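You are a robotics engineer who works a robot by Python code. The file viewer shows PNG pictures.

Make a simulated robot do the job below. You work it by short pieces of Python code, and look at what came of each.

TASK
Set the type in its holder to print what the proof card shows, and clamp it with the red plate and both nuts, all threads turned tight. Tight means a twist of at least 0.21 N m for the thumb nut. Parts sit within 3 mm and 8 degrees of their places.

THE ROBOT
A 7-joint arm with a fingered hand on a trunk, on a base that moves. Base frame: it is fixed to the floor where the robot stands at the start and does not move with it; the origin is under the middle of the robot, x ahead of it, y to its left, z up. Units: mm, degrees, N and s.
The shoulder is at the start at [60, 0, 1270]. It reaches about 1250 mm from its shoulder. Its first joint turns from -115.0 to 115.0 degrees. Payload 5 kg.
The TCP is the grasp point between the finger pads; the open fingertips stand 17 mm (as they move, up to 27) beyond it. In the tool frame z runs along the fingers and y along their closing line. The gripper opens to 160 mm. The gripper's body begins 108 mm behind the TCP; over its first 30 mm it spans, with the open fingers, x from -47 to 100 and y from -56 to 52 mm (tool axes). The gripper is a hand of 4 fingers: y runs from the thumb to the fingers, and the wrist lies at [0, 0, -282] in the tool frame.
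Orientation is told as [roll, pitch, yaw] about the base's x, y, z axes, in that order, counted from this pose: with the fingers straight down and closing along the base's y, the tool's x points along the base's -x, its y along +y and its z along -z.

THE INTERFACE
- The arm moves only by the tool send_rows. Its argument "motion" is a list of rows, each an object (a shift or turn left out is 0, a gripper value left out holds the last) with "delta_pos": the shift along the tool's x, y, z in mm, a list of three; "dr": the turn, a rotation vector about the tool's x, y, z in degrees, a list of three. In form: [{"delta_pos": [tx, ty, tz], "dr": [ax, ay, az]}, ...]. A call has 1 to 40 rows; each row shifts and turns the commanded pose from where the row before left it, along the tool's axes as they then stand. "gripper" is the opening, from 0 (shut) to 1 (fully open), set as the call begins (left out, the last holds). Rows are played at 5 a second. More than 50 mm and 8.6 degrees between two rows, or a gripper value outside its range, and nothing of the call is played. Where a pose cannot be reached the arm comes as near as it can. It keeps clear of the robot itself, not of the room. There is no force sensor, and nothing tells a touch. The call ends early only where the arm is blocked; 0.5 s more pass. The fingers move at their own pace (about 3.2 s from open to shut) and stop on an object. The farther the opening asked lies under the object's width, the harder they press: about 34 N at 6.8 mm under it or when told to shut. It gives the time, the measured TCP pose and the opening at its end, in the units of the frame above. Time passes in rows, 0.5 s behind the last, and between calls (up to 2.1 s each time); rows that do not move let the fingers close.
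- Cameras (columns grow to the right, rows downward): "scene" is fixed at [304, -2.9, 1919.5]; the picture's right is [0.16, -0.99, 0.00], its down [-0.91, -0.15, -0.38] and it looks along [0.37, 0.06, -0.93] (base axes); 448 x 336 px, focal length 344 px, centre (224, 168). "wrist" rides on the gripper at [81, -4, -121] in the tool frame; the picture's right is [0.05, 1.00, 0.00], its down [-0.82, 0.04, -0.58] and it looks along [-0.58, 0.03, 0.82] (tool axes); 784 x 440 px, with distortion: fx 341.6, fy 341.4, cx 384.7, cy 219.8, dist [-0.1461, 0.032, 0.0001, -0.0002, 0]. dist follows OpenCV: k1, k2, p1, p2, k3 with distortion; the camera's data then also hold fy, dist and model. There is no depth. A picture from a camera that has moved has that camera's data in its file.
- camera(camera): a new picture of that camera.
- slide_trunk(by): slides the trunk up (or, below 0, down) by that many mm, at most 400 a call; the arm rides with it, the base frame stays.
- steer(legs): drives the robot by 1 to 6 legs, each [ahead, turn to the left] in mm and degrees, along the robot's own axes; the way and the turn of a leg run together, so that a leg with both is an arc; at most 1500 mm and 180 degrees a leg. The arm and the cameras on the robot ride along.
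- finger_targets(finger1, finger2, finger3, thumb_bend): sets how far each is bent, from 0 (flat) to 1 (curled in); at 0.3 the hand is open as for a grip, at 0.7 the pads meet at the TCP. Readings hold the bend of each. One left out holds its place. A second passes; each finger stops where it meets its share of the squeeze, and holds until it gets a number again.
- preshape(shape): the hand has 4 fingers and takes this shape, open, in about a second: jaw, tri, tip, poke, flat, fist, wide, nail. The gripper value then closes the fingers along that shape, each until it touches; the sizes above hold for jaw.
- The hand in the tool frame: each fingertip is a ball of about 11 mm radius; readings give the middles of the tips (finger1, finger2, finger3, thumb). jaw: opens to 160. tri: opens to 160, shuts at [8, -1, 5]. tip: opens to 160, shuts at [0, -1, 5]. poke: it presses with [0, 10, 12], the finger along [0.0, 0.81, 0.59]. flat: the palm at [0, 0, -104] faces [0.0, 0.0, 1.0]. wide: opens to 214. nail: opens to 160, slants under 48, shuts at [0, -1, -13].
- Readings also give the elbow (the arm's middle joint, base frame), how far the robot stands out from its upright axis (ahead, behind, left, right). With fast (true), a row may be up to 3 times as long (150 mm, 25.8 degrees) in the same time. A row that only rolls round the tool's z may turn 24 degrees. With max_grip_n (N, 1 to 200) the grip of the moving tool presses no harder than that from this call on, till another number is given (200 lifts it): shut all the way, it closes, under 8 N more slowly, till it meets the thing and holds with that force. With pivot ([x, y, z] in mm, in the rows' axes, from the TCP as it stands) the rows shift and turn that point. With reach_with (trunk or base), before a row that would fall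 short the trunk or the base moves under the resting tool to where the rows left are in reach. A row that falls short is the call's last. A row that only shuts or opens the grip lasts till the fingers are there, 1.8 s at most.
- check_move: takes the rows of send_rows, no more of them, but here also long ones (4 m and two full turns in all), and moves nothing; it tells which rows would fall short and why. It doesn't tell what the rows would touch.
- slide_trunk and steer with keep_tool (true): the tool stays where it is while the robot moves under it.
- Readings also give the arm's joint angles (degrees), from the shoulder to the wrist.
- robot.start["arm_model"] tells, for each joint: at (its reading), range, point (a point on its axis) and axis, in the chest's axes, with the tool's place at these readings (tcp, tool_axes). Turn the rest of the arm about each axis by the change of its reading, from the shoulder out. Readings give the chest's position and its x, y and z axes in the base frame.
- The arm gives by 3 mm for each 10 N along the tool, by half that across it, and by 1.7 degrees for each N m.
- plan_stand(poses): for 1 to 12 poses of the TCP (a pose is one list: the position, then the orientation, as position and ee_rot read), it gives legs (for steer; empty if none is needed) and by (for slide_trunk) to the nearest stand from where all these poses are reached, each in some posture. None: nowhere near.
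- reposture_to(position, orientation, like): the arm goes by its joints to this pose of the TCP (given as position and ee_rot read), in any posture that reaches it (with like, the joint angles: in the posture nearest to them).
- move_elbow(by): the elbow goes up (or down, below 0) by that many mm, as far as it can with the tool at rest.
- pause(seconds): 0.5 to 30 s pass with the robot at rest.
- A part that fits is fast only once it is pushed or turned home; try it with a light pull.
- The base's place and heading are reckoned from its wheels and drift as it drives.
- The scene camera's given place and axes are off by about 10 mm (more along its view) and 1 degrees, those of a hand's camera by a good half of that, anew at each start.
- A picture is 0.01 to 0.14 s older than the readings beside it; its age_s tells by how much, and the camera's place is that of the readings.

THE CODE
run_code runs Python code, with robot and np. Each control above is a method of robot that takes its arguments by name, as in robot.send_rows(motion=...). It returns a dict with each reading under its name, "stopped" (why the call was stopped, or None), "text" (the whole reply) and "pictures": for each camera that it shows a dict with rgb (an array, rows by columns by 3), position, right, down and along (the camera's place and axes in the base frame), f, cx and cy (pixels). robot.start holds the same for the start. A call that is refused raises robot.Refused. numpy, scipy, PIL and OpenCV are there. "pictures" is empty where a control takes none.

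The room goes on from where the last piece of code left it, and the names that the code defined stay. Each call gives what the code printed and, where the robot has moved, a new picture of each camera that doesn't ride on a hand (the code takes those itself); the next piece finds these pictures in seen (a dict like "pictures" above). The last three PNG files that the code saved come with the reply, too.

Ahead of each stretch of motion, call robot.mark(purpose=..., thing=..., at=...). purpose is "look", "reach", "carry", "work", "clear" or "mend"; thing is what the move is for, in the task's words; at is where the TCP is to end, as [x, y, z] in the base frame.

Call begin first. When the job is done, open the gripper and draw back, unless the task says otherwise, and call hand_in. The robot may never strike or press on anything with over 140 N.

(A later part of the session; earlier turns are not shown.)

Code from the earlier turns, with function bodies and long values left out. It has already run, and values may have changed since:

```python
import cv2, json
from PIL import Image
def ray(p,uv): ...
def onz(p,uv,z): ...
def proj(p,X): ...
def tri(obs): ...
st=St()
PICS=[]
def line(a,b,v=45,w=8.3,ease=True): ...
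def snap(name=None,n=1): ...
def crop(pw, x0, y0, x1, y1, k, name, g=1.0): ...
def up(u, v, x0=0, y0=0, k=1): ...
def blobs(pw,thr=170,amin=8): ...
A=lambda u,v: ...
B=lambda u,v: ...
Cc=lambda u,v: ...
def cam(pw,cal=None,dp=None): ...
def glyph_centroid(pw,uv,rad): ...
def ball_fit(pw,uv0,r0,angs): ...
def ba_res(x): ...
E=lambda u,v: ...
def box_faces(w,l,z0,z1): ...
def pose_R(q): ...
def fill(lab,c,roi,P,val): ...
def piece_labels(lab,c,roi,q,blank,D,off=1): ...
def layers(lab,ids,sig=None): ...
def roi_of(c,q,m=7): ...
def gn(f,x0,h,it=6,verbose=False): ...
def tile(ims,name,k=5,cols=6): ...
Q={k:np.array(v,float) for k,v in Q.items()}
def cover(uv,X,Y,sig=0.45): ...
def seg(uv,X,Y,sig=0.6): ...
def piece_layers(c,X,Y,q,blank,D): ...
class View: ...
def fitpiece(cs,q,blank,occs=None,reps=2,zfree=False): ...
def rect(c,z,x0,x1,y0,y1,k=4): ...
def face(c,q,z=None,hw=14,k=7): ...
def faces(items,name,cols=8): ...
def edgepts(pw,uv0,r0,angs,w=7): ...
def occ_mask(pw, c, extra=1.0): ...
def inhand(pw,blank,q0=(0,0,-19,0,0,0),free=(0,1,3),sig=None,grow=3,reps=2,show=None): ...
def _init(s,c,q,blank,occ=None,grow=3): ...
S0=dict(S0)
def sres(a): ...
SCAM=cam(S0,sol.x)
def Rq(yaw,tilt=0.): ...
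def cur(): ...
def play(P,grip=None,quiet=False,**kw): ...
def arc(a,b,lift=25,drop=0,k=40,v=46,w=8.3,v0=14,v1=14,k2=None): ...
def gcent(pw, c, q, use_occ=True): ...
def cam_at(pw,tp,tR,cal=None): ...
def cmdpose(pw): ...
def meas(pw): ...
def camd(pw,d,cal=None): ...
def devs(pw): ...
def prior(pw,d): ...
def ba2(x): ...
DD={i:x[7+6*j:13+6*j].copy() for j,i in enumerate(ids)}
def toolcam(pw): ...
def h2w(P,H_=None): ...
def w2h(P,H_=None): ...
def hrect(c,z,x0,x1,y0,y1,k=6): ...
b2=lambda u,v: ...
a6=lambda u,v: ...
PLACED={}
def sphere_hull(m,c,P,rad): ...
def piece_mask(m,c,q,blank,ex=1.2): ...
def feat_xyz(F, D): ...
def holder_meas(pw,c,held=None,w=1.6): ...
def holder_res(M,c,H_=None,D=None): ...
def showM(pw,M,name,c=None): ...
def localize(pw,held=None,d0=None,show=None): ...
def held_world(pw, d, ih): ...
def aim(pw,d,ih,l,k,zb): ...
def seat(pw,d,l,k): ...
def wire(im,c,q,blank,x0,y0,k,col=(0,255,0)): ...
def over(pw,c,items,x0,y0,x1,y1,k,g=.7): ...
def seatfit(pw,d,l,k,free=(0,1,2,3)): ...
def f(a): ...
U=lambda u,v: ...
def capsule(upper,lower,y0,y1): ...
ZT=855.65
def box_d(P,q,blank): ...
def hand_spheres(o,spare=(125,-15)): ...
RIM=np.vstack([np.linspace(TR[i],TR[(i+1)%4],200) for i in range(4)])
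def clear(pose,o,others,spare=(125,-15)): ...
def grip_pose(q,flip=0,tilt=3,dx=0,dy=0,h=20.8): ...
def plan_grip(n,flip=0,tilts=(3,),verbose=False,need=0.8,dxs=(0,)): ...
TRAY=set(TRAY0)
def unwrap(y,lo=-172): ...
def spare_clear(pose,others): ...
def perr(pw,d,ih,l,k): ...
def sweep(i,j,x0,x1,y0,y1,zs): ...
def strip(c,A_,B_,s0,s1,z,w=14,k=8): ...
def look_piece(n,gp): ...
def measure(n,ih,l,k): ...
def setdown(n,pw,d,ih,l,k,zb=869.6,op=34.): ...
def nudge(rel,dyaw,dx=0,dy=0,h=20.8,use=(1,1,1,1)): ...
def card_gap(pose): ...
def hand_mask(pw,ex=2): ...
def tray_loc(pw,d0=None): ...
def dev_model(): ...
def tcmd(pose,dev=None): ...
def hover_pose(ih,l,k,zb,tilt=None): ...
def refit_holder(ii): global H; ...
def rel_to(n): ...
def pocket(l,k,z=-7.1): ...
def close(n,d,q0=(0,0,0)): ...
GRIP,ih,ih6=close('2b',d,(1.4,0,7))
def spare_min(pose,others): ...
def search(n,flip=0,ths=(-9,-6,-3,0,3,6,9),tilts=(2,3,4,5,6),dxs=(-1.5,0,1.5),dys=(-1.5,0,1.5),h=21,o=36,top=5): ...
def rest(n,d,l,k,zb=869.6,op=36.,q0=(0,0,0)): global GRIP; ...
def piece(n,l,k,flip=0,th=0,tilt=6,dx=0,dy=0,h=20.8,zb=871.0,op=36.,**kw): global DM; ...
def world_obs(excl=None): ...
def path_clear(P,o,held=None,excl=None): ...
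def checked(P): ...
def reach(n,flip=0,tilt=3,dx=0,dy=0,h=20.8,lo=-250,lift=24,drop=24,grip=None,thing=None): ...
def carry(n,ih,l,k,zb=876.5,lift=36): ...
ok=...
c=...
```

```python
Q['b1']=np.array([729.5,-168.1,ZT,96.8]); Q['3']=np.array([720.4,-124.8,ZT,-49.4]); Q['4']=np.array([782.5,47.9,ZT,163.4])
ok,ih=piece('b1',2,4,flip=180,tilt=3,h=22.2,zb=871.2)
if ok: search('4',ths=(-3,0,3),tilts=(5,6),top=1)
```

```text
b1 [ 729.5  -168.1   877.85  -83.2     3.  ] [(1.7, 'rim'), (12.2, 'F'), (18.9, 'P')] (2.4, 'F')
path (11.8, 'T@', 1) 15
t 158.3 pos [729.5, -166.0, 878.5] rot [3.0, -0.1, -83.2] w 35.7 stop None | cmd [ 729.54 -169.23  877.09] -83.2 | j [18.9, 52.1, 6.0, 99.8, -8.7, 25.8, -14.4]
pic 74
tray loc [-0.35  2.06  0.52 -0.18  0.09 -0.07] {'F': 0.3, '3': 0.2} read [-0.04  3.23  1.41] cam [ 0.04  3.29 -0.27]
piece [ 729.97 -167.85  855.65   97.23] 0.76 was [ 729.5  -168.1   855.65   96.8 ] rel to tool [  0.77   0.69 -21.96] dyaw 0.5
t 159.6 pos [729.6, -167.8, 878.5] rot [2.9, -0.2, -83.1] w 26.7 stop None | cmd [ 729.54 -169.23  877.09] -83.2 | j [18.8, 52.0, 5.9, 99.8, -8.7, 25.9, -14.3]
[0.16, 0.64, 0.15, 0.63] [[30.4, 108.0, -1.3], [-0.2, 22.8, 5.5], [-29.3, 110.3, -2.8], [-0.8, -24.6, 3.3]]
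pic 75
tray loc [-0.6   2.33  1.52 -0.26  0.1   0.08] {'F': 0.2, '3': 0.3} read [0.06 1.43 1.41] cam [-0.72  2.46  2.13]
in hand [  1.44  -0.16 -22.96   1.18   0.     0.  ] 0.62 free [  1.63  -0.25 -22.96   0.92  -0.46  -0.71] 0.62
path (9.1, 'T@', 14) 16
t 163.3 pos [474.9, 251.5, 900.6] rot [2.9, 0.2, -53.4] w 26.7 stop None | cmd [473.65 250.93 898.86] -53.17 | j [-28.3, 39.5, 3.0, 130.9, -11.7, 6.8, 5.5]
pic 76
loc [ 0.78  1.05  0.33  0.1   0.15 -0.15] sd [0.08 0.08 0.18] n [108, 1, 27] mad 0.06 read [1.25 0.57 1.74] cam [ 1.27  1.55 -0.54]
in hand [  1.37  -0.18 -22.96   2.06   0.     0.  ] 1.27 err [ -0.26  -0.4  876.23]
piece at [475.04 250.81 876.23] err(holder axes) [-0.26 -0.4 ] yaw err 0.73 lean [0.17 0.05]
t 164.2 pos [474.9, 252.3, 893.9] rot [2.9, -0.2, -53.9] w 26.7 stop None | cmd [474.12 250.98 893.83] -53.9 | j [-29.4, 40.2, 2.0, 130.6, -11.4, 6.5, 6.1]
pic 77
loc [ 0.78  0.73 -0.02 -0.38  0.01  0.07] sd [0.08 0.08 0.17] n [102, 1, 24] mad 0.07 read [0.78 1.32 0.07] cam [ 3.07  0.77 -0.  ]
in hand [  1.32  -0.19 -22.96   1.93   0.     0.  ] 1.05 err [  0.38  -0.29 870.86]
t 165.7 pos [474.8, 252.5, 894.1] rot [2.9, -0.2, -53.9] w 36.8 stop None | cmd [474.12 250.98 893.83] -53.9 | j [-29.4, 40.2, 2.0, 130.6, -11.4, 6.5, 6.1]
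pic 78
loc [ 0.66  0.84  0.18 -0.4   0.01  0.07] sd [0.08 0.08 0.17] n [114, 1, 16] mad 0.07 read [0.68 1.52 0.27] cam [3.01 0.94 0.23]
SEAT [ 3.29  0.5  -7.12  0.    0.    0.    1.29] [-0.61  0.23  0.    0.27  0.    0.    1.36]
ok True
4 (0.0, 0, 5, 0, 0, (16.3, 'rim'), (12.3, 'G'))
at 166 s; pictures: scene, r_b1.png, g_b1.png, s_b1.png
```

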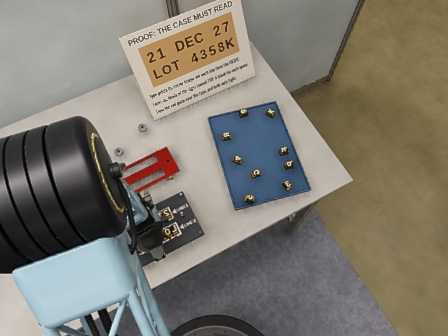

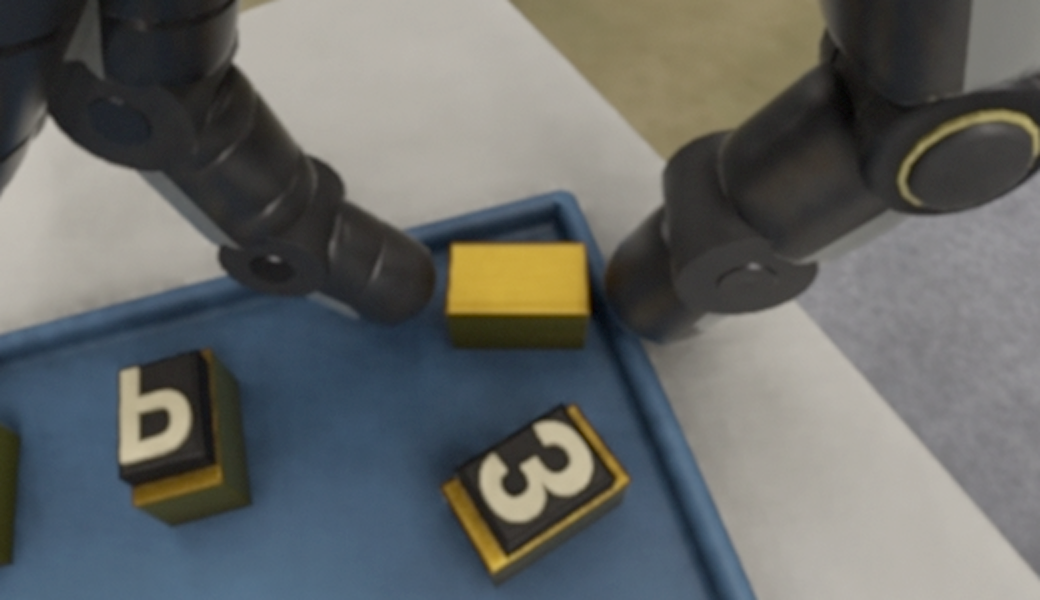

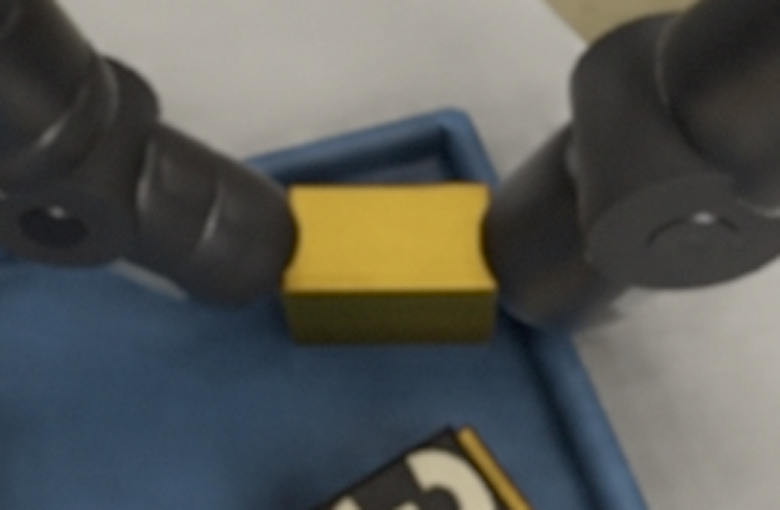

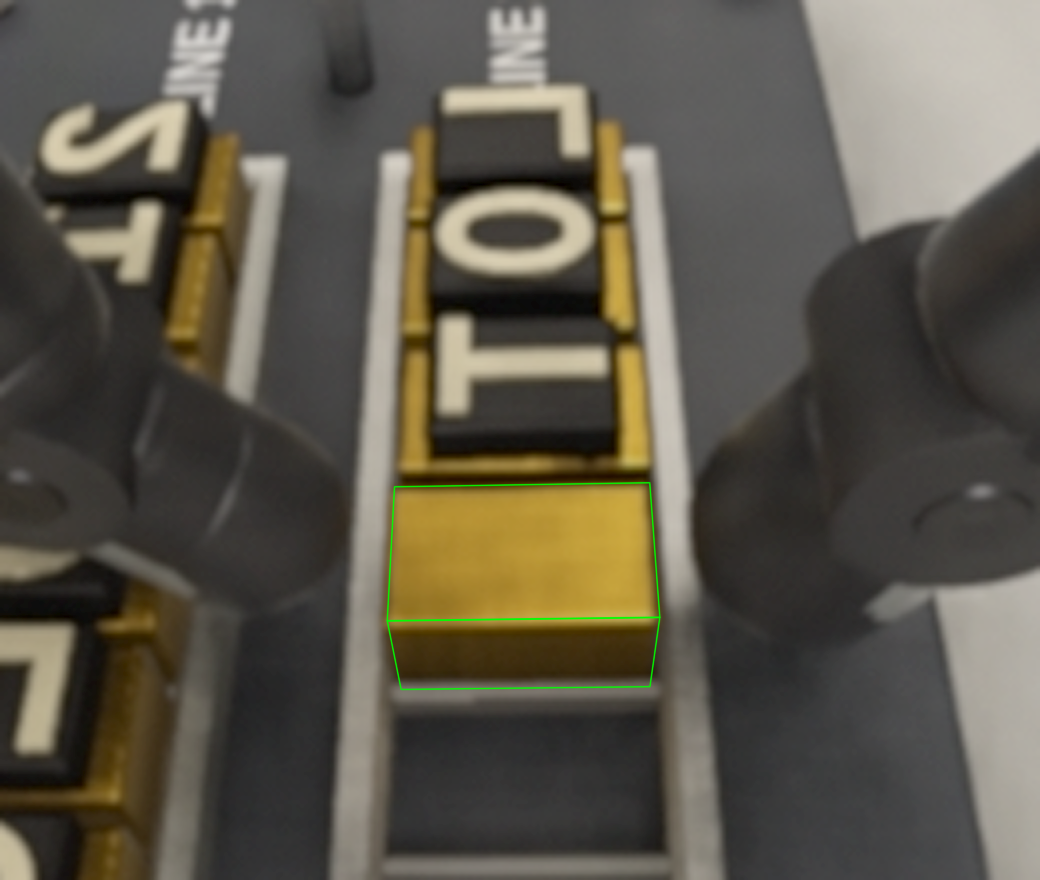

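```python
qq,e,_=fitpiece([camd(PICS[74],DD[74])],Q['3'],False); print(qq,e); Q['3']=qq
ok,ih=piece('4',2,5,tilt=5,h=20.8,zb=871.2)
if ok: ok,ih=piece('3',2,6,tilt=2,h=22.4,dy=.5,zb=871.5)
```

```text
[ 720.53 -124.45  855.65  -48.78] 1.0548852557148227
4 [ 782.5    47.9   876.45 -196.6     5.  ] [(16.2, 'rim'), (17.4, 'G'), (32.5, 'P')] (12.2, 'G')
path (12.0, '4', 18) 21
t 170.4 pos [781.7, 46.7, 876.6] rot [5.1, 0.0, 163.4] w 36.9 stop None | cmd [781.47  45.57 875.57] -196.6 | j [-25.2, 60.3, -29.4, 89.8, 32.8, 40.6, 89.2]
pic 79
no signs
piece [783.2   47.28 855.65 162.79] 1.0 was [782.5   47.9  855.65 163.4 ] rel to tool [ -0.58  -0.9  -20.72] dyaw -0.66
t 171.7 pos [783.0, 47.4, 876.1] rot [5.1, 0.0, 163.4] w 27.7 stop None | cmd [781.47  45.57 875.57] -196.6 | j [-25.2, 60.4, -29.3, 89.8, 32.8, 40.5, 89.1]
[0.14, 0.64, 0.14, 0.63] [[29.9, 110.1, -2.5], [0.3, 23.4, 5.5], [-30.3, 108.4, -1.5], [-0.6, -24.7, 3.6]]
pic 80
no signs
in hand [  0.3    0.62 -20.35  -0.55   0.     0.  ] 0.72 free [ -0.06  -0.04 -20.35  -1.47  -1.85   0.99] 0.71
path (16.1, 'stud', 14) 22
t 176.6 pos [463.8, 268.7, 897.0] rot [5.0, 0.2, -51.8] w 27.7 stop None | cmd [460.92 266.05 896.35] -51.45 | j [-31.3, 39.5, 2.2, 132.4, -13.1, 3.3, 7.8]
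pic 81
loc [ 1.43  1.7   0.46  0.08  0.09 -0.34] sd [0.08 0.08 0.17] n [124, 1, 24] mad 0.08 read [2.88 2.65 0.65] cam [1.07 1.82 0.88]
in hand [  0.31   0.53 -20.35  -0.44   0.     0.  ] 0.7 err [ -0.21   0.55 876.45]
piece at [462.93 267.86 876.45] err(holder axes) [-0.21  0.55] yaw err -0.24 lean [0.12 0.02]
t 177.4 pos [462.3, 267.5, 892.4] rot [5.0, 0.2, -51.3] w 27.7 stop None | cmd [460.62 265.54 891.09] -51.21 | j [-31.3, 40.1, 2.0, 132.3, -13.4, 2.7, 7.5]
pic 82
loc [ 1.6   1.28  0.73  0.1   0.07 -0.09] sd [0.07 0.07 0.16] n [127, 2, 24] mad 0.06 read [1.68 1.96 1.31] cam [2.2  2.33 1.84]
in hand [  0.31   0.56 -20.35  -0.49   0.     0.  ] 0.76 err [  0.43  -0.08 871.48]
t 178.9 pos [462.0, 267.5, 892.3] rot [5.0, 0.2, -51.3] w 36.1 stop None | cmd [460.62 265.54 891.09] -51.21 | j [-31.3, 40.1, 2.0, 132.3, -13.4, 2.6, 7.5]
pic 83
loc [ 1.41  1.31  0.58  0.11  0.06 -0.09] sd [0.07 0.08 0.17] n [132, 1, 16] mad 0.06 read [1.38 1.96 1.21] cam [1.9  2.33 1.74]
SEAT [ 0.39  0.05 -0.88 -0.09  0.    0.    0.91] [-0.1  -0.01  0.   -0.11  0.    0.    0.97]
ok True
3 [ 720.91 -124.12  878.05  -48.78    2.  ] [(-0.5, 'rim'), (19.6, 'F'), (22.8, 'P')] (9.8, 'F')
path (10.8, '4@', 1) 15
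t 182.4 pos [721.6, -124.2, 880.1] rot [1.6, -0.2, -49.1] w 37.3 stop None | cmd [ 721.01 -125.47  877.61] -48.78 | j [22.6, 52.3, 15.3, 101.1, -23.2, 28.4, -33.7]
pic 84
tray loc [ 0.69  1.63  2.44 -0.37  0.15 -0.32] {'G': 0.0} read [0.59 1.27 2.49] cam [1.07 3.08 3.12]
piece [ 720.45 -123.9   855.65  -48.91] 1.07 was [ 720.53 -124.45  855.65  -48.78] rel to tool [ -0.77  -0.99 -24.4 ] dyaw 0.19
t 183.1 pos [721.5, -123.8, 880.1] rot [1.6, -0.3, -48.7] w 36.8 stop None | cmd [ 720.5  -124.89  875.61] -48.59 | j [22.6, 52.3, 15.3, 101.2, -23.3, 28.5, -33.9]
t 184.4 pos [721.5, -126.0, 881.3] rot [1.5, -0.1, -48.6] w 28.3 stop None | cmd [ 720.5  -124.89  875.61] -48.59 | j [22.6, 52.3, 15.3, 101.2, -23.4, 28.5, -34.0]
[0.15, 0.65, 0.15, 0.62] [[30.4, 108.9, -3.0], [0.4, 20.9, 5.2], [-30.0, 108.5, -3.1], [-0.1, -26.6, 2.9]]
pic 85
tray loc [ 0.44  0.7   3.69 -0.45  0.24 -0.01] {'G': 0.2} read [ 1.   -1.11  5.69] cam [1.34 1.45 3.79]
in hand [ -0.78  -1.07 -23.65  -0.42   0.     0.  ] 1.08 free [ -1.     0.38 -23.65   1.79   4.03   0.52] 1.05
path (9.1, '4@', 14) 16
t 188.1 pos [450.7, 284.4, 899.6] rot [2.1, -0.3, -51.6] w 13.3 stop None | cmd [449.98 282.65 899.66] -51.57 | j [-33.4, 39.5, 3.1, 130.5, -15.3, 8.4, 12.3]
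Traceback (most recent call last):
  File "code73", line 4, in <module>
    if ok: ok,ih=piece('3',2,6,tilt=2,h=22.4,dy=.5,zb=871.5)
                 ~~~~~^^^^^^^^^^^^^^^^^^^^^^^^^^^^^^^^^^^^^^
  File "code67", line 18, in piece
    return rest(n,d,l,k,zb,op,(rel[0],0,0.8*(dyaw-th)))
  File "code67", line 6, in rest
    pw,d,ih2,er=carry(n,ih,l,k)
                ~~~~~^^^^^^^^^^
  File "code68", line 47, in carry
    if r['grip_width']<22: raise RuntimeError('lost')
                           ^^^^^^^^^^^^^^^^^^^^^^^^^^
RuntimeError: lost
at 188 s; pictures: scene, s_4.png, r_3.png, g_3.png
```

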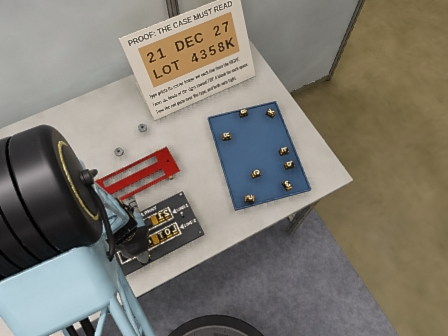

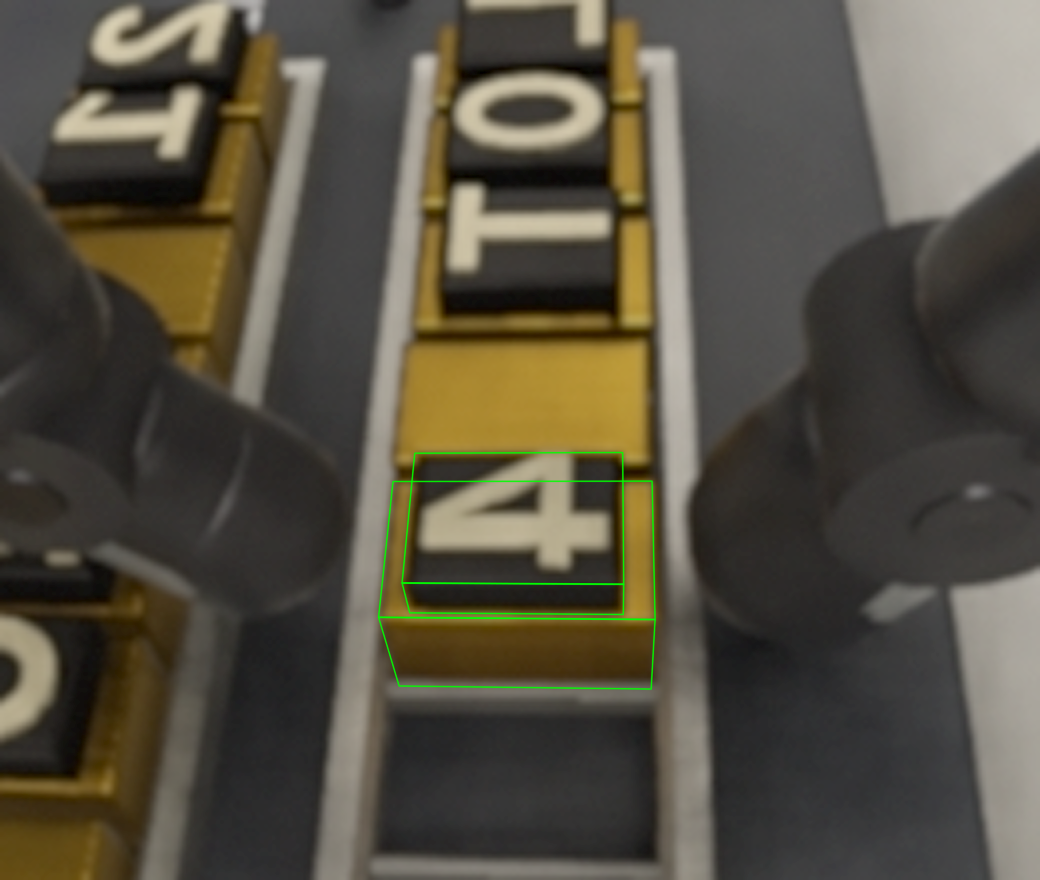

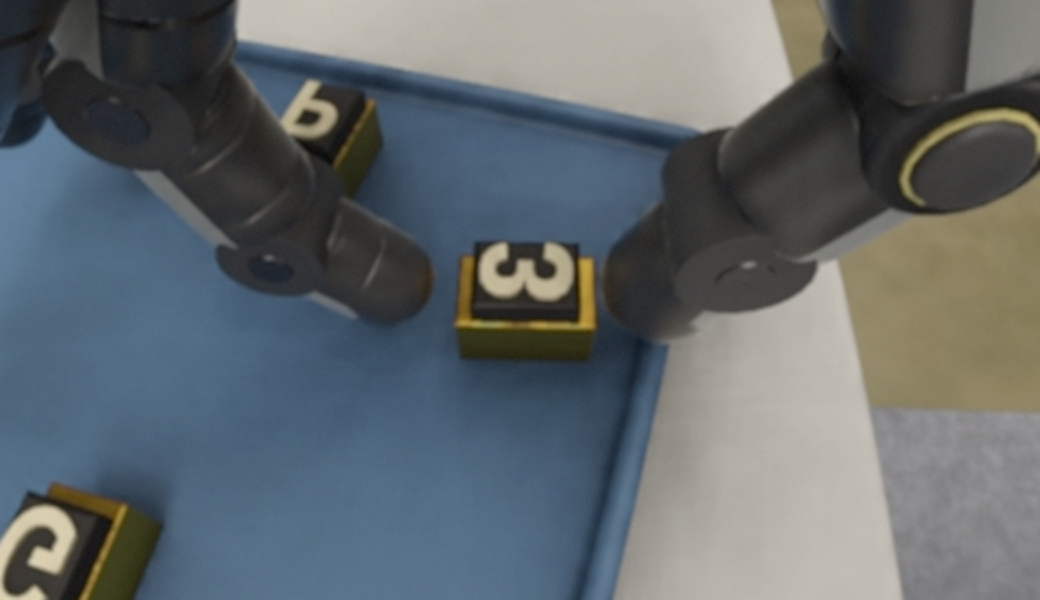

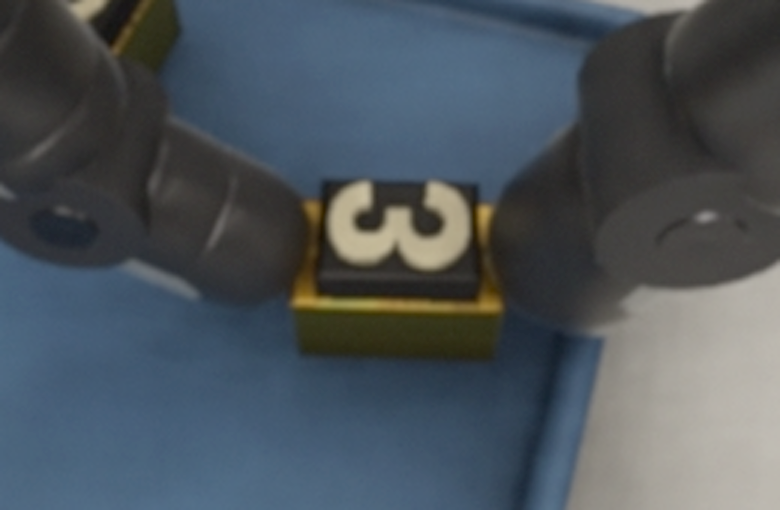

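```python
TRAY.add('3')
sp=robot.camera(camera='scene')['pictures']['scene']
Image.fromarray(np.hstack([cv2.resize(im[150:210,265:325],None,fx=12,fy=12,interpolation=cv2.INTER_CUBIC) for im in(S0['rgb'],sp['rgb'])])).save('a.png')
def scene_shift(ref,new,X,hw=7):
    u=proj(SCAM,X)[0]; x0,y0=int(u[0]-hw),int(u[1]-hw)
    a_=cv2.resize(ref[y0:y0+2*hw,x0:x0+2*hw],None,fx=8,fy=8,interpolation=cv2.INTER_CUBIC); b_=cv2.resize(new[y0-3:y0+2*hw+3,x0-3:x0+2*hw+3],None,fx=8,fy=8,interpolation=cv2.INTER_CUBIC)
    m=cv2.matchTemplate(b_,a_,cv2.TM_CCOEFF_NORMED); _,mx,_,l=cv2.minMaxLoc(m); s_=(np.array(l)-24)/8
    return (onz(SCAM,u+s_,X[2])[0]-X)[:2],round(mx,2)
for k in TRAY: print(k,scene_shift(S0['rgb'],sp['rgb'],Q[k][:3]+[0,0,18],6))
```

```text
5 (array([ 0., -0.]), 0.95)
F (array([ 0., -0.]), 0.98)
P (array([ 0., -0.]), 0.99)
K (array([ 0., -0.]), 0.99)
G (array([0.44, 0.06]), 0.96)
8 (array([ 0., -0.]), 1.0)
R (array([-0.69, -1.87]), 0.93)
3 (array([-0.13,  0.8 ]), 0.95)
at 188 s; pictures: a.png
```

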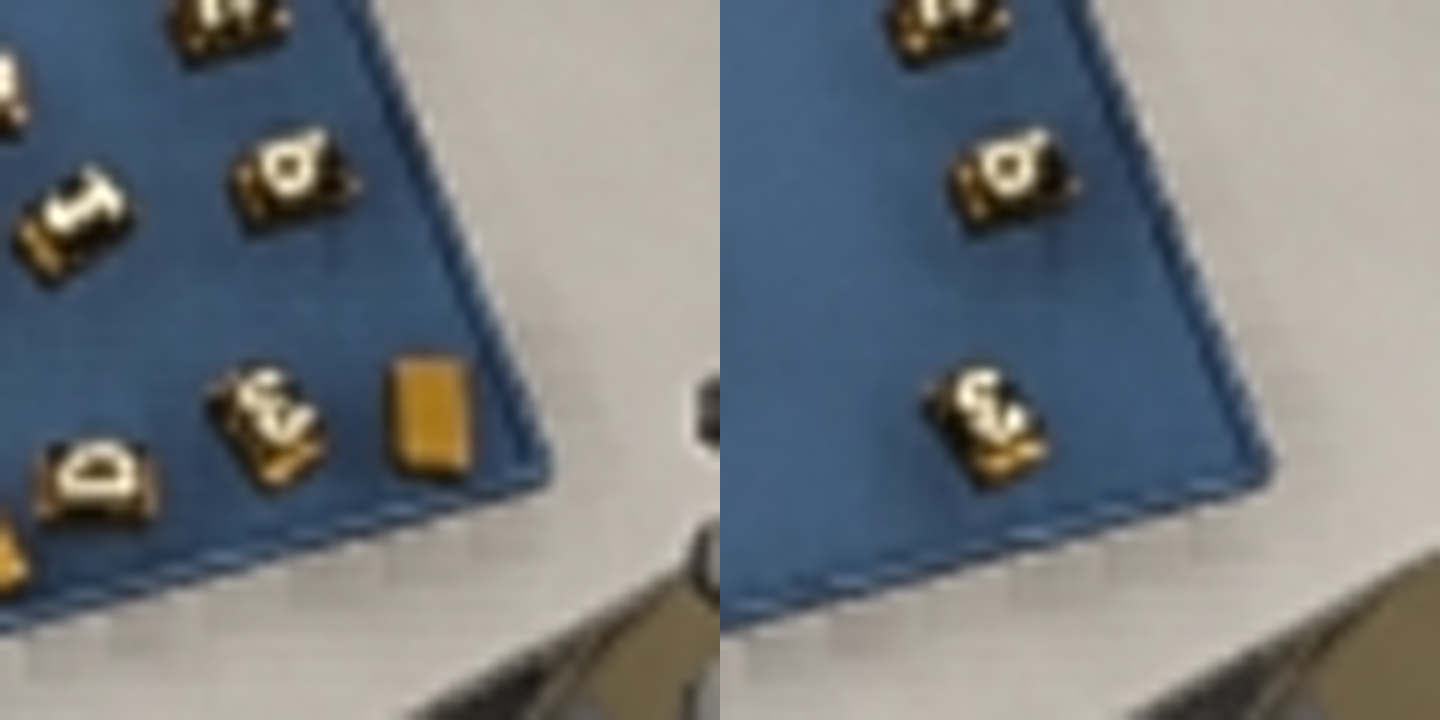

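```python
RIM[:,2]=860
q=np.array([720.5,-123.8,ZT,-48.9]); Q['3']=q
g1=grip_pose(q,0,5,0,0,27.3); g2=grip_pose(q,0,5,0,18.5,27.3)
print(clear(g2,36,{m:Q[m] for m in TRAY if m!='3'})[:2],clear(grip_pose(q,0,5,0,15,20.8),36,{m:Q[m] for m in TRAY if m!='3'})[:2])
dv=np.array([0.3,1.6,0.6])
P=arc(cur(),tcmd(g1,dv),lift=22,drop=20,k=32,k2=40,v0=12,v1=8); print(path_clear(P,36))
P=P+[P[-1]]+line(P[-1],tcmd(g2,dv),v=5,ease=False)
robot.mark(purpose='mend',thing='type 3',at=[float(v) for v in g2[:3]])
play(P,grip=36/160)
Q['3']=q+np.r_[pose_R(q)@[0,15,0],0]
pw,d,q,rel,dyaw=look_piece('3',None)
crop(pw,150,100,670,400,3,'c.png',0.7)
```

```text
[(9.3, 'rim'), (21.2, 'P')] [(2.7, 'rim'), (20.7, 'P')]
(10.9, '3', 13)
t 192.4 pos [734.5, -111.4, 884.6] rot [4.8, 0.0, -49.3] w 36.5 stop None | cmd [ 734.14 -113.24  882.35] -48.9 | j [25.2, 52.8, 19.1, 101.1, -25.1, 27.0, -32.0]
pic 86
tray loc [ 0.52  1.89  1.43 -0.11  0.01 -0.42] {'G': 0.1} read [0.36 1.84 2.25] cam [2.22 2.1  1.45]
piece [ 731.86 -114.02  855.65  -48.97] 1.16 was [ 731.8  -113.94  855.65  -48.9 ] rel to tool [  0.2   -3.86 -28.13] dyaw 0.35
at 192 s; pictures: scene, c.png
```

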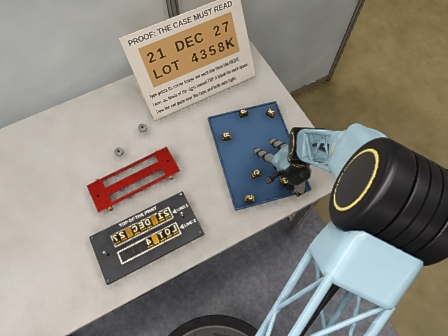

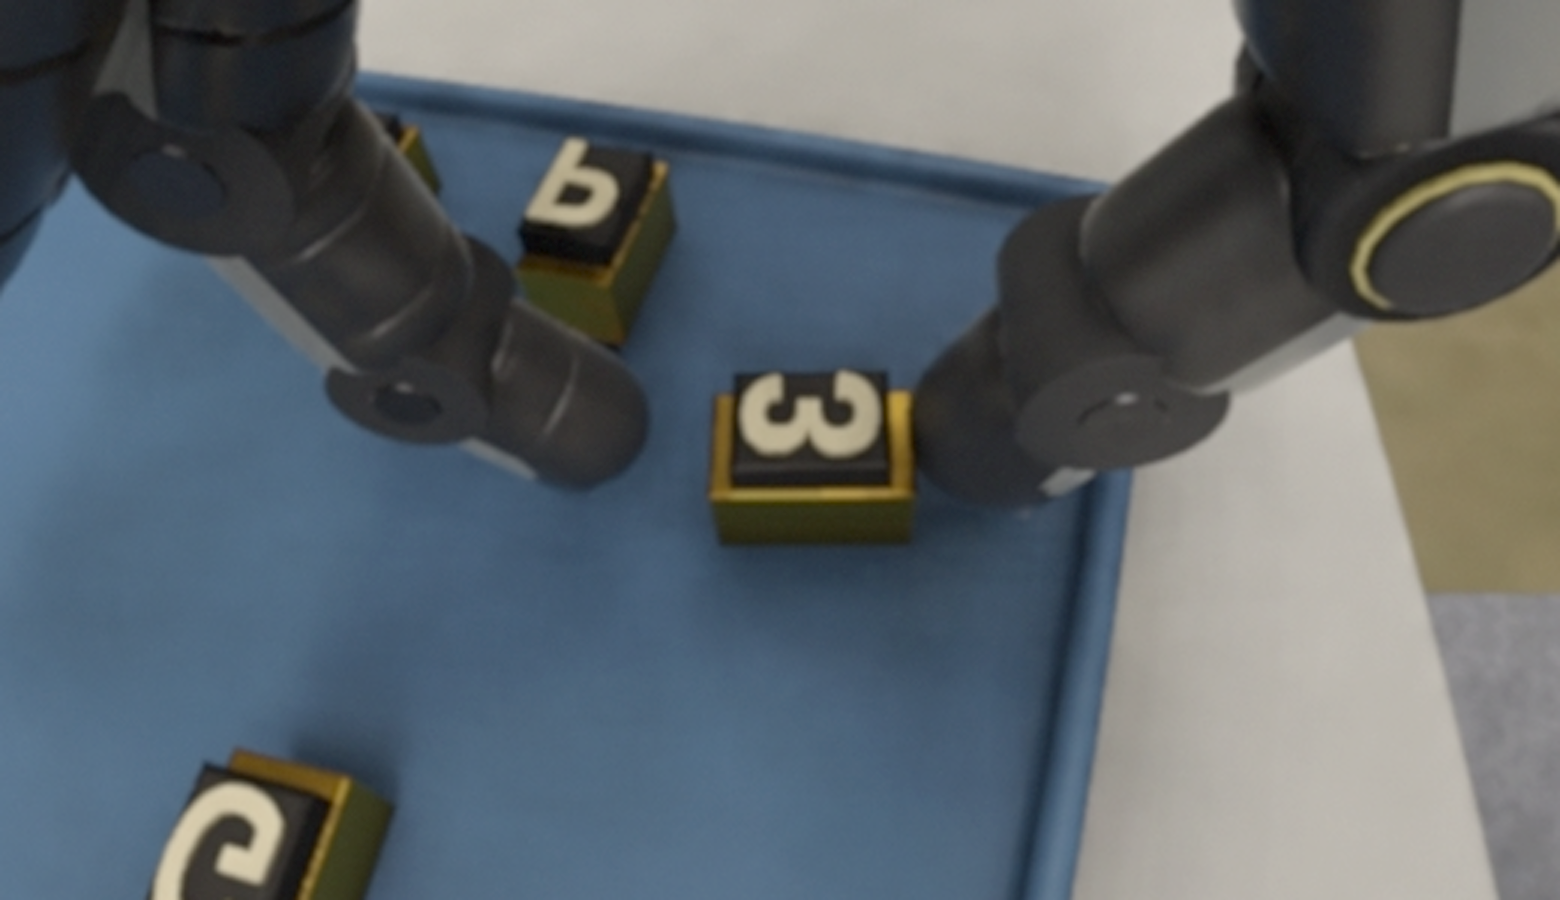

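```python
def rest(n,d,l,k,zb=869.6,op=36.,q0=(0,0,0)):
    global GRIP
    GRIP,ih,ih6=close(n,d,q0); crop(GRIP,280,160,540,330,3,'g_%s.png'%n,0.7)
    if not(max(abs(ih6[4:]))<3.8 and abs(ih[0])<3 and ih[2]>-22.8 and st.last['position'][2]-ZT<23.8 and 23<st.last['grip_width']<29.5): print('CHECK GRIP'); return False,ih
    pw,d,ih2,er=carry(n,ih,l,k)
    if np.abs(ih2-ih)[[0,1,3]].max()>1.8: print('SHIFTED'); crop(pw,280,130,540,360,5,'c.png',0.7); return False,ih2
    ok,pw,d,ih=setdown(n,pw,d,ih2,l,k,zb,op)
    if (l,k) not in PLACED and perr(pw,d,ih,l,k)[2]<zb+2 and np.abs(perr(pw,d,ih,l,k)[:2]).max()<2.5: ok,pw,d,ih=setdown(n,pw,d,ih,l,k,zb,op)
    print('ok',ok); return ok,ih
Q['3']=q
play(line(cur(),tcmd(grip_pose(q,0,5,0,1.0,20.6),d),v=4.2,ease=False))
ok,ih=rest('3',d,2,6,871.2)
qq,e,_=fitpiece([camd(PICS[48],DD[48])],Q['5'],False); print(qq,e); Q['5']=qq
search('5',ths=(-6,-3,0,3,6,9),tilts=(3,4,5),dxs=(0,1.5),top=4)
```

```text
t 193.2 pos [733.0, -113.9, 877.3] rot [4.8, 0.0, -49.3] w 36.5 stop None | cmd [ 732.1  -115.25  874.82] -48.97 | j [25.2, 53.3, 18.8, 101.2, -25.3, 26.3, -32.1]
t 194.5 pos [733.0, -113.8, 877.1] rot [4.8, 0.0, -49.3] w 26.1 stop None | cmd [ 732.1  -115.25  874.82] -48.97 | j [25.2, 53.3, 18.8, 101.2, -25.3, 26.3, -32.1]
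[0.15, 0.64, 0.12, 0.63] [[30.5, 106.7, -1.0], [-0.3, 21.5, 6.2], [-30.0, 112.5, -5.0], [0.6, -26.0, 4.0]]
pic 87
tray loc [ 0.22  1.97  2.31 -0.14  0.09 -0.36] {'G': 0.1} read [0.9  1.45 2.28] cam [-0.04  2.33  2.91]
in hand [  0.42  -0.27 -21.47   0.15   0.     0.  ] 0.77 free [  0.67   0.23 -21.47   0.77   1.23  -0.68] 0.76
path (9.1, '4@', 14) 16
t 198.2 pos [449.2, 285.7, 897.9] rot [4.9, -0.1, -52.3] w 25.7 stop None | cmd [448.61 283.09 897.5 ] -52.14 | j [-35.0, 39.4, 1.4, 132.4, -14.9, 3.3, 13.1]
pic 88
loc [ 0.12  2.52  0.   -0.2   0.12 -0.08] sd [0.07 0.07 0.15] n [145, 11, 24] mad 0.07 read [0.59 2.61 0.4 ] cam [1.1  3.6  0.24]
in hand [  0.2   -0.26 -21.47   0.17   0.     0.  ] 0.6 err [ -1.77  -0.05 876.03]
piece at [448.6  285.22 876.03] err(holder axes) [-1.77 -0.05] yaw err -0.06 lean [-0.08  0.22]
t 199.0 pos [450.9, 284.1, 893.7] rot [4.9, -0.1, -52.3] w 25.7 stop None | cmd [449.74 281.73 892.67] -52.08 | j [-34.8, 40.1, 1.2, 132.2, -15.0, 2.8, 13.0]
pic 89
loc [ 0.78  2.34  0.07 -0.21  0.05 -0.15] sd [0.07 0.07 0.16] n [148, 1, 24] mad 0.09 read [1.16 2.37 1.03] cam [1.91 2.16 0.49]
in hand [  0.25  -0.27 -21.47   0.17   0.     0.  ] 0.6 err [  0.62   0.43 871.27]
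t 200.5 pos [450.8, 284.2, 894.1] rot [4.9, -0.1, -52.3] w 35.5 stop None | cmd [449.74 281.73 892.67] -52.08 | j [-34.9, 40.0, 1.2, 132.3, -15.0, 2.8, 13.0]
pic 90
loc [ 0.71  2.45  0.41 -0.2   0.04 -0.14] sd [0.07 0.07 0.16] n [158, 2, 16] mad 0.07 read [1.06 2.47 1.43] cam [1.86 2.28 0.91]
SEAT [ 0.5  -0.18 -0.61  0.18  0.    0.    1.06] [ 0.18 -0.21  0.    0.13  0.    0.    1.09]
ok True
[654.33  -9.46 855.65   9.36] 1.2783352233747993
5 (0.6, 6, 5, 0, 0, (1.7, 'rim'), (116.2, 'G'))
5 (0.7, 6, 4, 0, 0, (2.0, 'rim'), (115.9, 'G'))
5 (0.8, 6, 3, 0, 0, (2.3, 'rim'), (115.6, 'G'))
5 (0.9, 3, 5, 1.5, 0, (1.6, 'rim'), (112.7, 'G'))
at 201 s; pictures: scene, g_3.png, s_3.png
```

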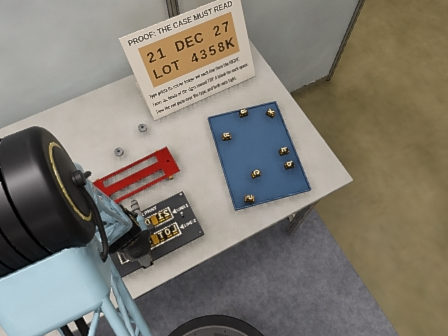

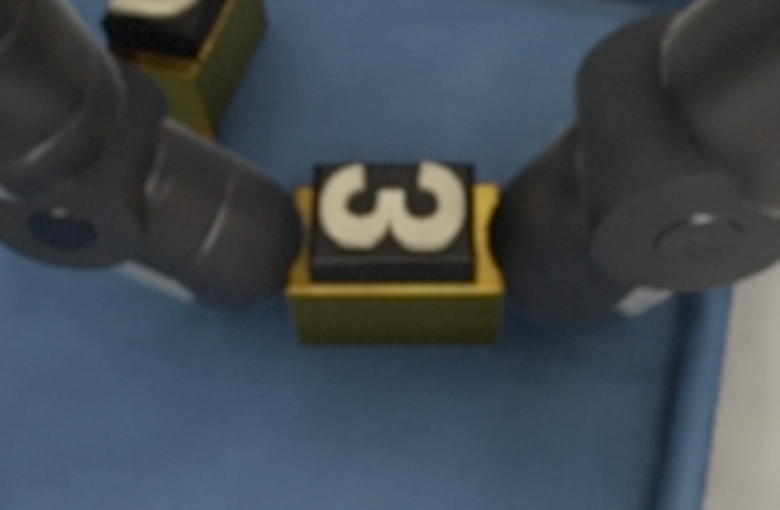

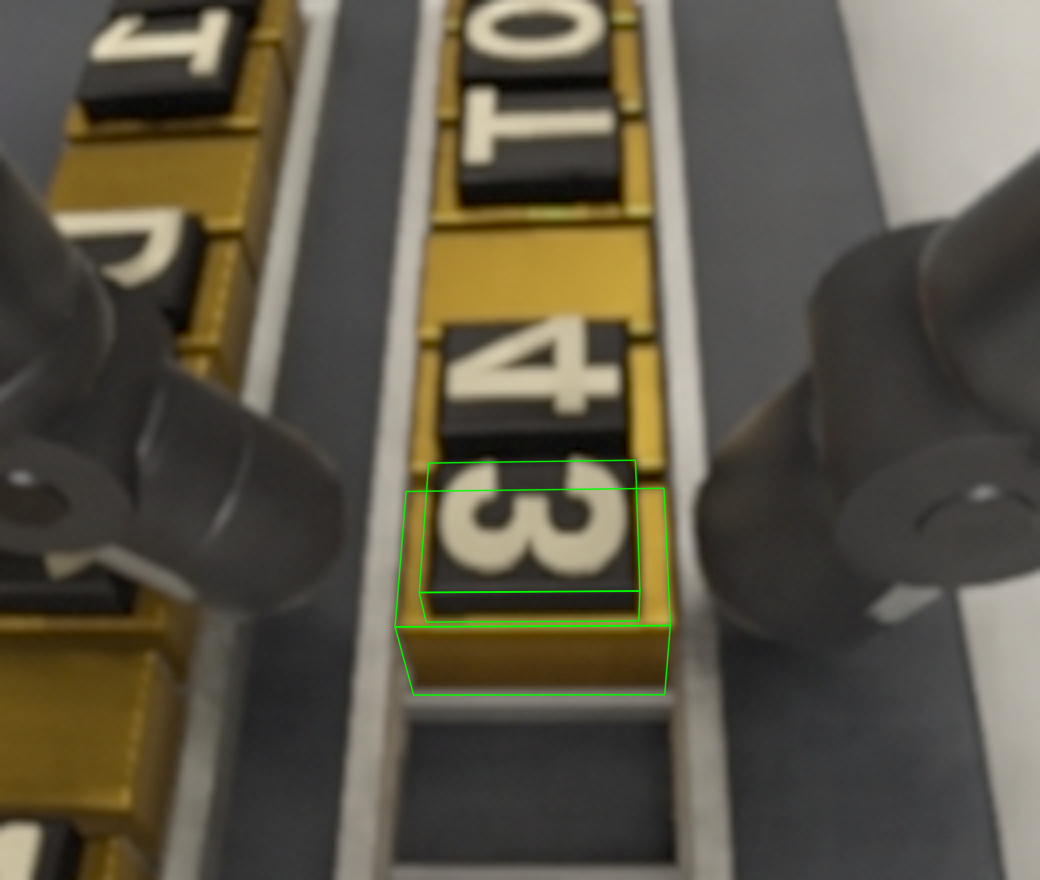

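```python
import inspect
print(cur(), st.keys())
print(Q)
print(TRAY, PLACED)
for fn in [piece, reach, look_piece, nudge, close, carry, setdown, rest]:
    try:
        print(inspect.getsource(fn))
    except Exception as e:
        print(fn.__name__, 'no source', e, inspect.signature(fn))
```

```text
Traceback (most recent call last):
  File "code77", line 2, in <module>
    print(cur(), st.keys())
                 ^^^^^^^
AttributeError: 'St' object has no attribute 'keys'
at 201 s; pictures: none, as the robot has not moved
```

```python
import inspect
print(cur(), vars(st).keys())
print(Q)
print(TRAY, PLACED)
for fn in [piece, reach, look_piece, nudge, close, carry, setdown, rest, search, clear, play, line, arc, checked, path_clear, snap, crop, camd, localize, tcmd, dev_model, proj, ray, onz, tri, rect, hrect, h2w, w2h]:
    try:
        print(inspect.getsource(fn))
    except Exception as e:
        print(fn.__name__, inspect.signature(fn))
```

```text
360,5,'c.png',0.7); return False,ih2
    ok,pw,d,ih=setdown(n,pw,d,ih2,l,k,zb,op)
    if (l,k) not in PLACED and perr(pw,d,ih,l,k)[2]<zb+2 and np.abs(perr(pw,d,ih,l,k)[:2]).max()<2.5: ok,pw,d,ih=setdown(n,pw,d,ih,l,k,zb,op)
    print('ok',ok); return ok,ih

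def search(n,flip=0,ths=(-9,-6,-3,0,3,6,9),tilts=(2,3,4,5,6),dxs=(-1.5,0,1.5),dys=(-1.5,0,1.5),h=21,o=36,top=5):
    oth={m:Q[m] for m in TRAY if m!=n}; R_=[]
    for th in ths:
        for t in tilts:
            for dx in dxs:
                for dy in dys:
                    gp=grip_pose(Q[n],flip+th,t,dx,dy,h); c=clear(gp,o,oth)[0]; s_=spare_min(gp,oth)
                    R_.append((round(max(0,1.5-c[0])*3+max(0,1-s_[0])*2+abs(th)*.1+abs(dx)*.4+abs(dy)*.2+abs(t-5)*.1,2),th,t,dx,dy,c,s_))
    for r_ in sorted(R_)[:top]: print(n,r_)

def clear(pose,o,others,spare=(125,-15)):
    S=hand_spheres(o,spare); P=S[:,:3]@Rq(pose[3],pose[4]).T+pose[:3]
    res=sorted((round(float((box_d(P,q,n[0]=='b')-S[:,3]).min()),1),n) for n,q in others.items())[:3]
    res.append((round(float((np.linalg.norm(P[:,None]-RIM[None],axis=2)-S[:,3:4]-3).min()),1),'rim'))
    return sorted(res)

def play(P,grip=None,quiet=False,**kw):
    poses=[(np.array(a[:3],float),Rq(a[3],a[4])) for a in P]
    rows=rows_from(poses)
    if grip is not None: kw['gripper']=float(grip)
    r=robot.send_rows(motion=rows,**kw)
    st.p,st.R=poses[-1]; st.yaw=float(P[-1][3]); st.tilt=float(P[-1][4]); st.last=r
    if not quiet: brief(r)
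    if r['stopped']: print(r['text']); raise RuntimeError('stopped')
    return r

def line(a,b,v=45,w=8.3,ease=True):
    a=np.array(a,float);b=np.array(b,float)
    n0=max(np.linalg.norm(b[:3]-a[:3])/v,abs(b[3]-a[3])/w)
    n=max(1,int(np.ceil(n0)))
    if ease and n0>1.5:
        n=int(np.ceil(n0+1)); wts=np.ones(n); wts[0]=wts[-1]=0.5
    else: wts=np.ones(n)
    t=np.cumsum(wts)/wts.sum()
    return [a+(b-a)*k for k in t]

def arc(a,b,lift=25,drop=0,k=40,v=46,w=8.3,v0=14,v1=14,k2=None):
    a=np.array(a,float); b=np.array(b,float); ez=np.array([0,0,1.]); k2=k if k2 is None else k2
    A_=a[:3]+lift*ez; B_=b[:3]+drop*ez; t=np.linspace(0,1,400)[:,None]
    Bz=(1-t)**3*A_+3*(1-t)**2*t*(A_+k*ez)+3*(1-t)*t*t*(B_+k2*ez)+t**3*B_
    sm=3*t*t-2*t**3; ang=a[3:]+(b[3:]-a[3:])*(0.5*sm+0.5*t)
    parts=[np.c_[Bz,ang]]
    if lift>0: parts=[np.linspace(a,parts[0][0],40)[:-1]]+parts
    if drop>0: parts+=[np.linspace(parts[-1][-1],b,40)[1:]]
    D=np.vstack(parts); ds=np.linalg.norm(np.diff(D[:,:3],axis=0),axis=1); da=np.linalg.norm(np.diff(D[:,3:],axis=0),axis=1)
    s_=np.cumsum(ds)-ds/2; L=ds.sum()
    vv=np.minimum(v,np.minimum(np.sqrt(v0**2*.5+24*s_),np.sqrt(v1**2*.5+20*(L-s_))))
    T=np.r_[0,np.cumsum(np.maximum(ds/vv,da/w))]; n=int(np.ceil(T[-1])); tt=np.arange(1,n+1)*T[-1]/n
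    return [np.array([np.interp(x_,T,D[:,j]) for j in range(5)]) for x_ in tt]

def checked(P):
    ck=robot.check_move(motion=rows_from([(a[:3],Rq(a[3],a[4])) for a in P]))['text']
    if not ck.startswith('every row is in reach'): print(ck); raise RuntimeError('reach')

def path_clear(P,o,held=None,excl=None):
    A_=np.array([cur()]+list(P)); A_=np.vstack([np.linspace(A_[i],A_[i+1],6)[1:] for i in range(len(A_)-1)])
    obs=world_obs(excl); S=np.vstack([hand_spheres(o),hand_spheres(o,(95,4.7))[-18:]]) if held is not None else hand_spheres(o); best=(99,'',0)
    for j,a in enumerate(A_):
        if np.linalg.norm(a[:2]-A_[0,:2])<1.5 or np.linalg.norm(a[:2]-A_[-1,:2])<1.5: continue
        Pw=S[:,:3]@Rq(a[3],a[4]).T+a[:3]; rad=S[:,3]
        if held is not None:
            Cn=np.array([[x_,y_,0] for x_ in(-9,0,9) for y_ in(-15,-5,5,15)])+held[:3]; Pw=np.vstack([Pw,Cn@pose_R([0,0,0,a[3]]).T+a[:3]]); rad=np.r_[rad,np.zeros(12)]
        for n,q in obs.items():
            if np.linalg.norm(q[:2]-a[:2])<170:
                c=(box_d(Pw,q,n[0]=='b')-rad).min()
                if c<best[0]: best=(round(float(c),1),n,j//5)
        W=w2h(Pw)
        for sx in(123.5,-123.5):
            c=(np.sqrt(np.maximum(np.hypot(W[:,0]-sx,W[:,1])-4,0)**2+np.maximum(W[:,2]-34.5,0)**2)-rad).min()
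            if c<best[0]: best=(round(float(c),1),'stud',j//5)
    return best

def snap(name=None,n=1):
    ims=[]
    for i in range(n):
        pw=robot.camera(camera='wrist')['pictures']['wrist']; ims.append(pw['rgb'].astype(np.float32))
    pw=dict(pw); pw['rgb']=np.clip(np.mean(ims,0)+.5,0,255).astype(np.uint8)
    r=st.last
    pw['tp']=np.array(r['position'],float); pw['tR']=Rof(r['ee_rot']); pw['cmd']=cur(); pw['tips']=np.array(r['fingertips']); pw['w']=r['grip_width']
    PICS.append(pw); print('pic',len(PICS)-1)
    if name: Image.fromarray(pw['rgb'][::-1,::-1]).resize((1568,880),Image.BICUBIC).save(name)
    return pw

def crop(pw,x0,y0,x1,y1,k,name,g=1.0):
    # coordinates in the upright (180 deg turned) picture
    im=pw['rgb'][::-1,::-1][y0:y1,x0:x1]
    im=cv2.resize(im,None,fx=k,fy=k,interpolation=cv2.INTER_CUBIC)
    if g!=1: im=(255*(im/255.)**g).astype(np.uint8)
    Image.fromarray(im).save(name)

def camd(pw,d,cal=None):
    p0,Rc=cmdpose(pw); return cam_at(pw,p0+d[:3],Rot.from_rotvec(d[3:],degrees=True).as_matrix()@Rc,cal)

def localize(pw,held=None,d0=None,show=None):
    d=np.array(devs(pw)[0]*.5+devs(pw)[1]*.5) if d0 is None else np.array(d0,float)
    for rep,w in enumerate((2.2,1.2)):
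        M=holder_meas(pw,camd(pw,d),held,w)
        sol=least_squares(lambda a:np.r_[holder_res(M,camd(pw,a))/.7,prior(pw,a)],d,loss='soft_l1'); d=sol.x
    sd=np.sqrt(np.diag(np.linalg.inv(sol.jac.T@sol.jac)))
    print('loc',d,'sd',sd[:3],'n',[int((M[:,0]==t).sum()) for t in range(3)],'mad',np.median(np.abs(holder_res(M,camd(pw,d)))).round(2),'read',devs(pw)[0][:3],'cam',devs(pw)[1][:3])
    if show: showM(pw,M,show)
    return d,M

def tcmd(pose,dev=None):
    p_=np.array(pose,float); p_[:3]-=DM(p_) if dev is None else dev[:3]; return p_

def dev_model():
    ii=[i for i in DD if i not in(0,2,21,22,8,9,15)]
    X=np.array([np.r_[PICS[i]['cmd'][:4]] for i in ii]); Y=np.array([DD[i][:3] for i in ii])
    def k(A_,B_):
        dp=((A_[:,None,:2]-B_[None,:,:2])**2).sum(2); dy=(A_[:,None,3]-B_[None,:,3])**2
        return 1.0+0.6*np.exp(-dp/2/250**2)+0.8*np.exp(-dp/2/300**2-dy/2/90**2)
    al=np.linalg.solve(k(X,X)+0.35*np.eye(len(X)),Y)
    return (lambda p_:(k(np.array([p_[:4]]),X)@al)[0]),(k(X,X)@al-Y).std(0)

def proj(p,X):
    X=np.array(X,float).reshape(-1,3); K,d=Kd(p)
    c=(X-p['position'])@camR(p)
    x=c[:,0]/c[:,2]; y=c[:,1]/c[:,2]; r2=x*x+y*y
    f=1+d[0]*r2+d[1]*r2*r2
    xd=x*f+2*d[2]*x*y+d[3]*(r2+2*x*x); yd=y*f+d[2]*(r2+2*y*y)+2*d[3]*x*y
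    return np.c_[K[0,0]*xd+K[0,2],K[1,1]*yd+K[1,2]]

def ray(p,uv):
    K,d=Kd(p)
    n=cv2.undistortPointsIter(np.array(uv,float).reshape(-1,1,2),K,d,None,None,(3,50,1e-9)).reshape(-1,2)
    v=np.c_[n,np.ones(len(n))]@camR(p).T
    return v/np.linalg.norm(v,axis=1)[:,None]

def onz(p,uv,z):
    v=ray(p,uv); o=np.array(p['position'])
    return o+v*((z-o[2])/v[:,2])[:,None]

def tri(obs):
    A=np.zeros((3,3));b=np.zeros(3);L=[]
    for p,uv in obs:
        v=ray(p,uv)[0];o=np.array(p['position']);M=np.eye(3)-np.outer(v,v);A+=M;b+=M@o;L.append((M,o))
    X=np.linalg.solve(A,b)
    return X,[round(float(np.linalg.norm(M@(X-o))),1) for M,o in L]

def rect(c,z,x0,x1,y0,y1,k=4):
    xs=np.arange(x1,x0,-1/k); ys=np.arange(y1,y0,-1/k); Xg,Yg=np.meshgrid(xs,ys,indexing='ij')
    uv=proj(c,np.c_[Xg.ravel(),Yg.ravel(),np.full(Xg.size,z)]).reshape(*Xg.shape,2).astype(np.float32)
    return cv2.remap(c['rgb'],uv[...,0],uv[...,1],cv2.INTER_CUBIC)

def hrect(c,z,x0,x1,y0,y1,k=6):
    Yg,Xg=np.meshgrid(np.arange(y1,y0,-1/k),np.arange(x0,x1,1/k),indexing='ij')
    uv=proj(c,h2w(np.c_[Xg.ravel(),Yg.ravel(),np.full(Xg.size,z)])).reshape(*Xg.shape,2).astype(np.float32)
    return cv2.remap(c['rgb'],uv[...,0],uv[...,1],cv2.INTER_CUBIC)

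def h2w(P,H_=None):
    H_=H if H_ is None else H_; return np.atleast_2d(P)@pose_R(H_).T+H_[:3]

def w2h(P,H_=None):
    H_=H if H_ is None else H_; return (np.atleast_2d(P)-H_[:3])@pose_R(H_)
at 201 s; pictures: none, as the robot has not moved
```

```python
print(cur()); print({k:np.round(v,1).tolist() for k,v in Q.items()}); print(TRAY, PLACED)
```

```text
[449.74 281.73 892.67 -52.08   5.  ]
{'2a': [804.5, -32.7, 855.6, 6.9], '1': [775.2, -71.4, 855.6, 42.4], 'G': [743.3, -20.2, 855.6, 391.9], 'L': [726.7, 26.0, 855.6, 225.8], 'P': [792.7, -124.5, 855.6, 26.6], 'b3': [892.5, -53.0, 855.6, 4.9], 'O': [923.6, -4.4, 855.6, 7.0], 'T': [860.9, 2.7, 855.6, 65.8], 'C': [926.0, 99.2, 855.6, 204.5], 'K': [985.4, -39.2, 855.6, 154.9], '7': [911.3, 43.0, 855.6, 99.4], 'F': [841.4, -101.4, 855.6, 26.5], '2b': [700.0, 0.4, 855.6, 50.6], '5': [654.3, -9.5, 855.6, 9.4], 'D': [694.4, -81.5, 855.6, 190.0], '3': [731.9, -114.0, 855.6, -49.0], '8': [968.0, 57.0, 855.6, 210.7], '4': [783.2, 47.3, 855.6, 162.8], 'b1': [730.0, -167.9, 855.6, 97.2], 'b2': [676.6, -47.7, 855.6, 124.2], 'E': [840.1, 69.0, 855.6, 240.9], 'R': [864.8, 103.1, 855.6, 23.0]}
{'5', 'F', 'P', 'K', 'G', '8', 'R'} {(1, 1): '2a', (1, 2): '1', (1, 3): 'b2', (1, 4): 'D', (1, 5): 'E', (1, 6): 'C', (1, 7): 'b3', (1, 8): '2b', (1, 9): '7', (2, 1): 'L', (2, 2): 'O', (2, 3): 'T', (2, 4): 'b1', (2, 5): '4', (2, 6): '3'}
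at 201 s; pictures: none, as the robot has not moved
```

```python
for n in ['5','8','K']: search(n,top=4)
```

```text
5 (0.6, 6, 5, 0, 0, (1.7, 'rim'), (116.2, 'G'))
5 (0.7, 6, 4, 0, 0, (2.0, 'rim'), (115.9, 'G'))
5 (0.8, 6, 3, 0, 0, (2.3, 'rim'), (115.6, 'G'))
5 (0.9, 3, 2, 0, 0, (1.4, 'rim'), (112.2, 'G'))
8 (0.1, 0, 6, 0, 0, (11.1, 'rim'), (2.0, 'K'))
8 (0.3, 0, 5, 0, 1.5, (10.7, 'rim'), (1.0, 'K'))
8 (0.3, 3, 5, 0, 0, (9.6, 'rim'), (2.8, 'K'))
8 (0.4, -3, 6, 0, 0, (10.8, 'rim'), (1.2, 'K'))
K (0.0, 0, 5, 0, 0, (8.2, 'rim'), (49.5, 'F'))
K (0.1, 0, 4, 0, 0, (8.0, 'rim'), (48.9, 'F'))
K (0.1, 0, 6, 0, 0, (8.5, 'rim'), (50.1, 'F'))
K (0.2, 0, 3, 0, 0, (7.7, 'rim'), (48.5, 'F'))
at 201 s; pictures: none, as the robot has not moved
```

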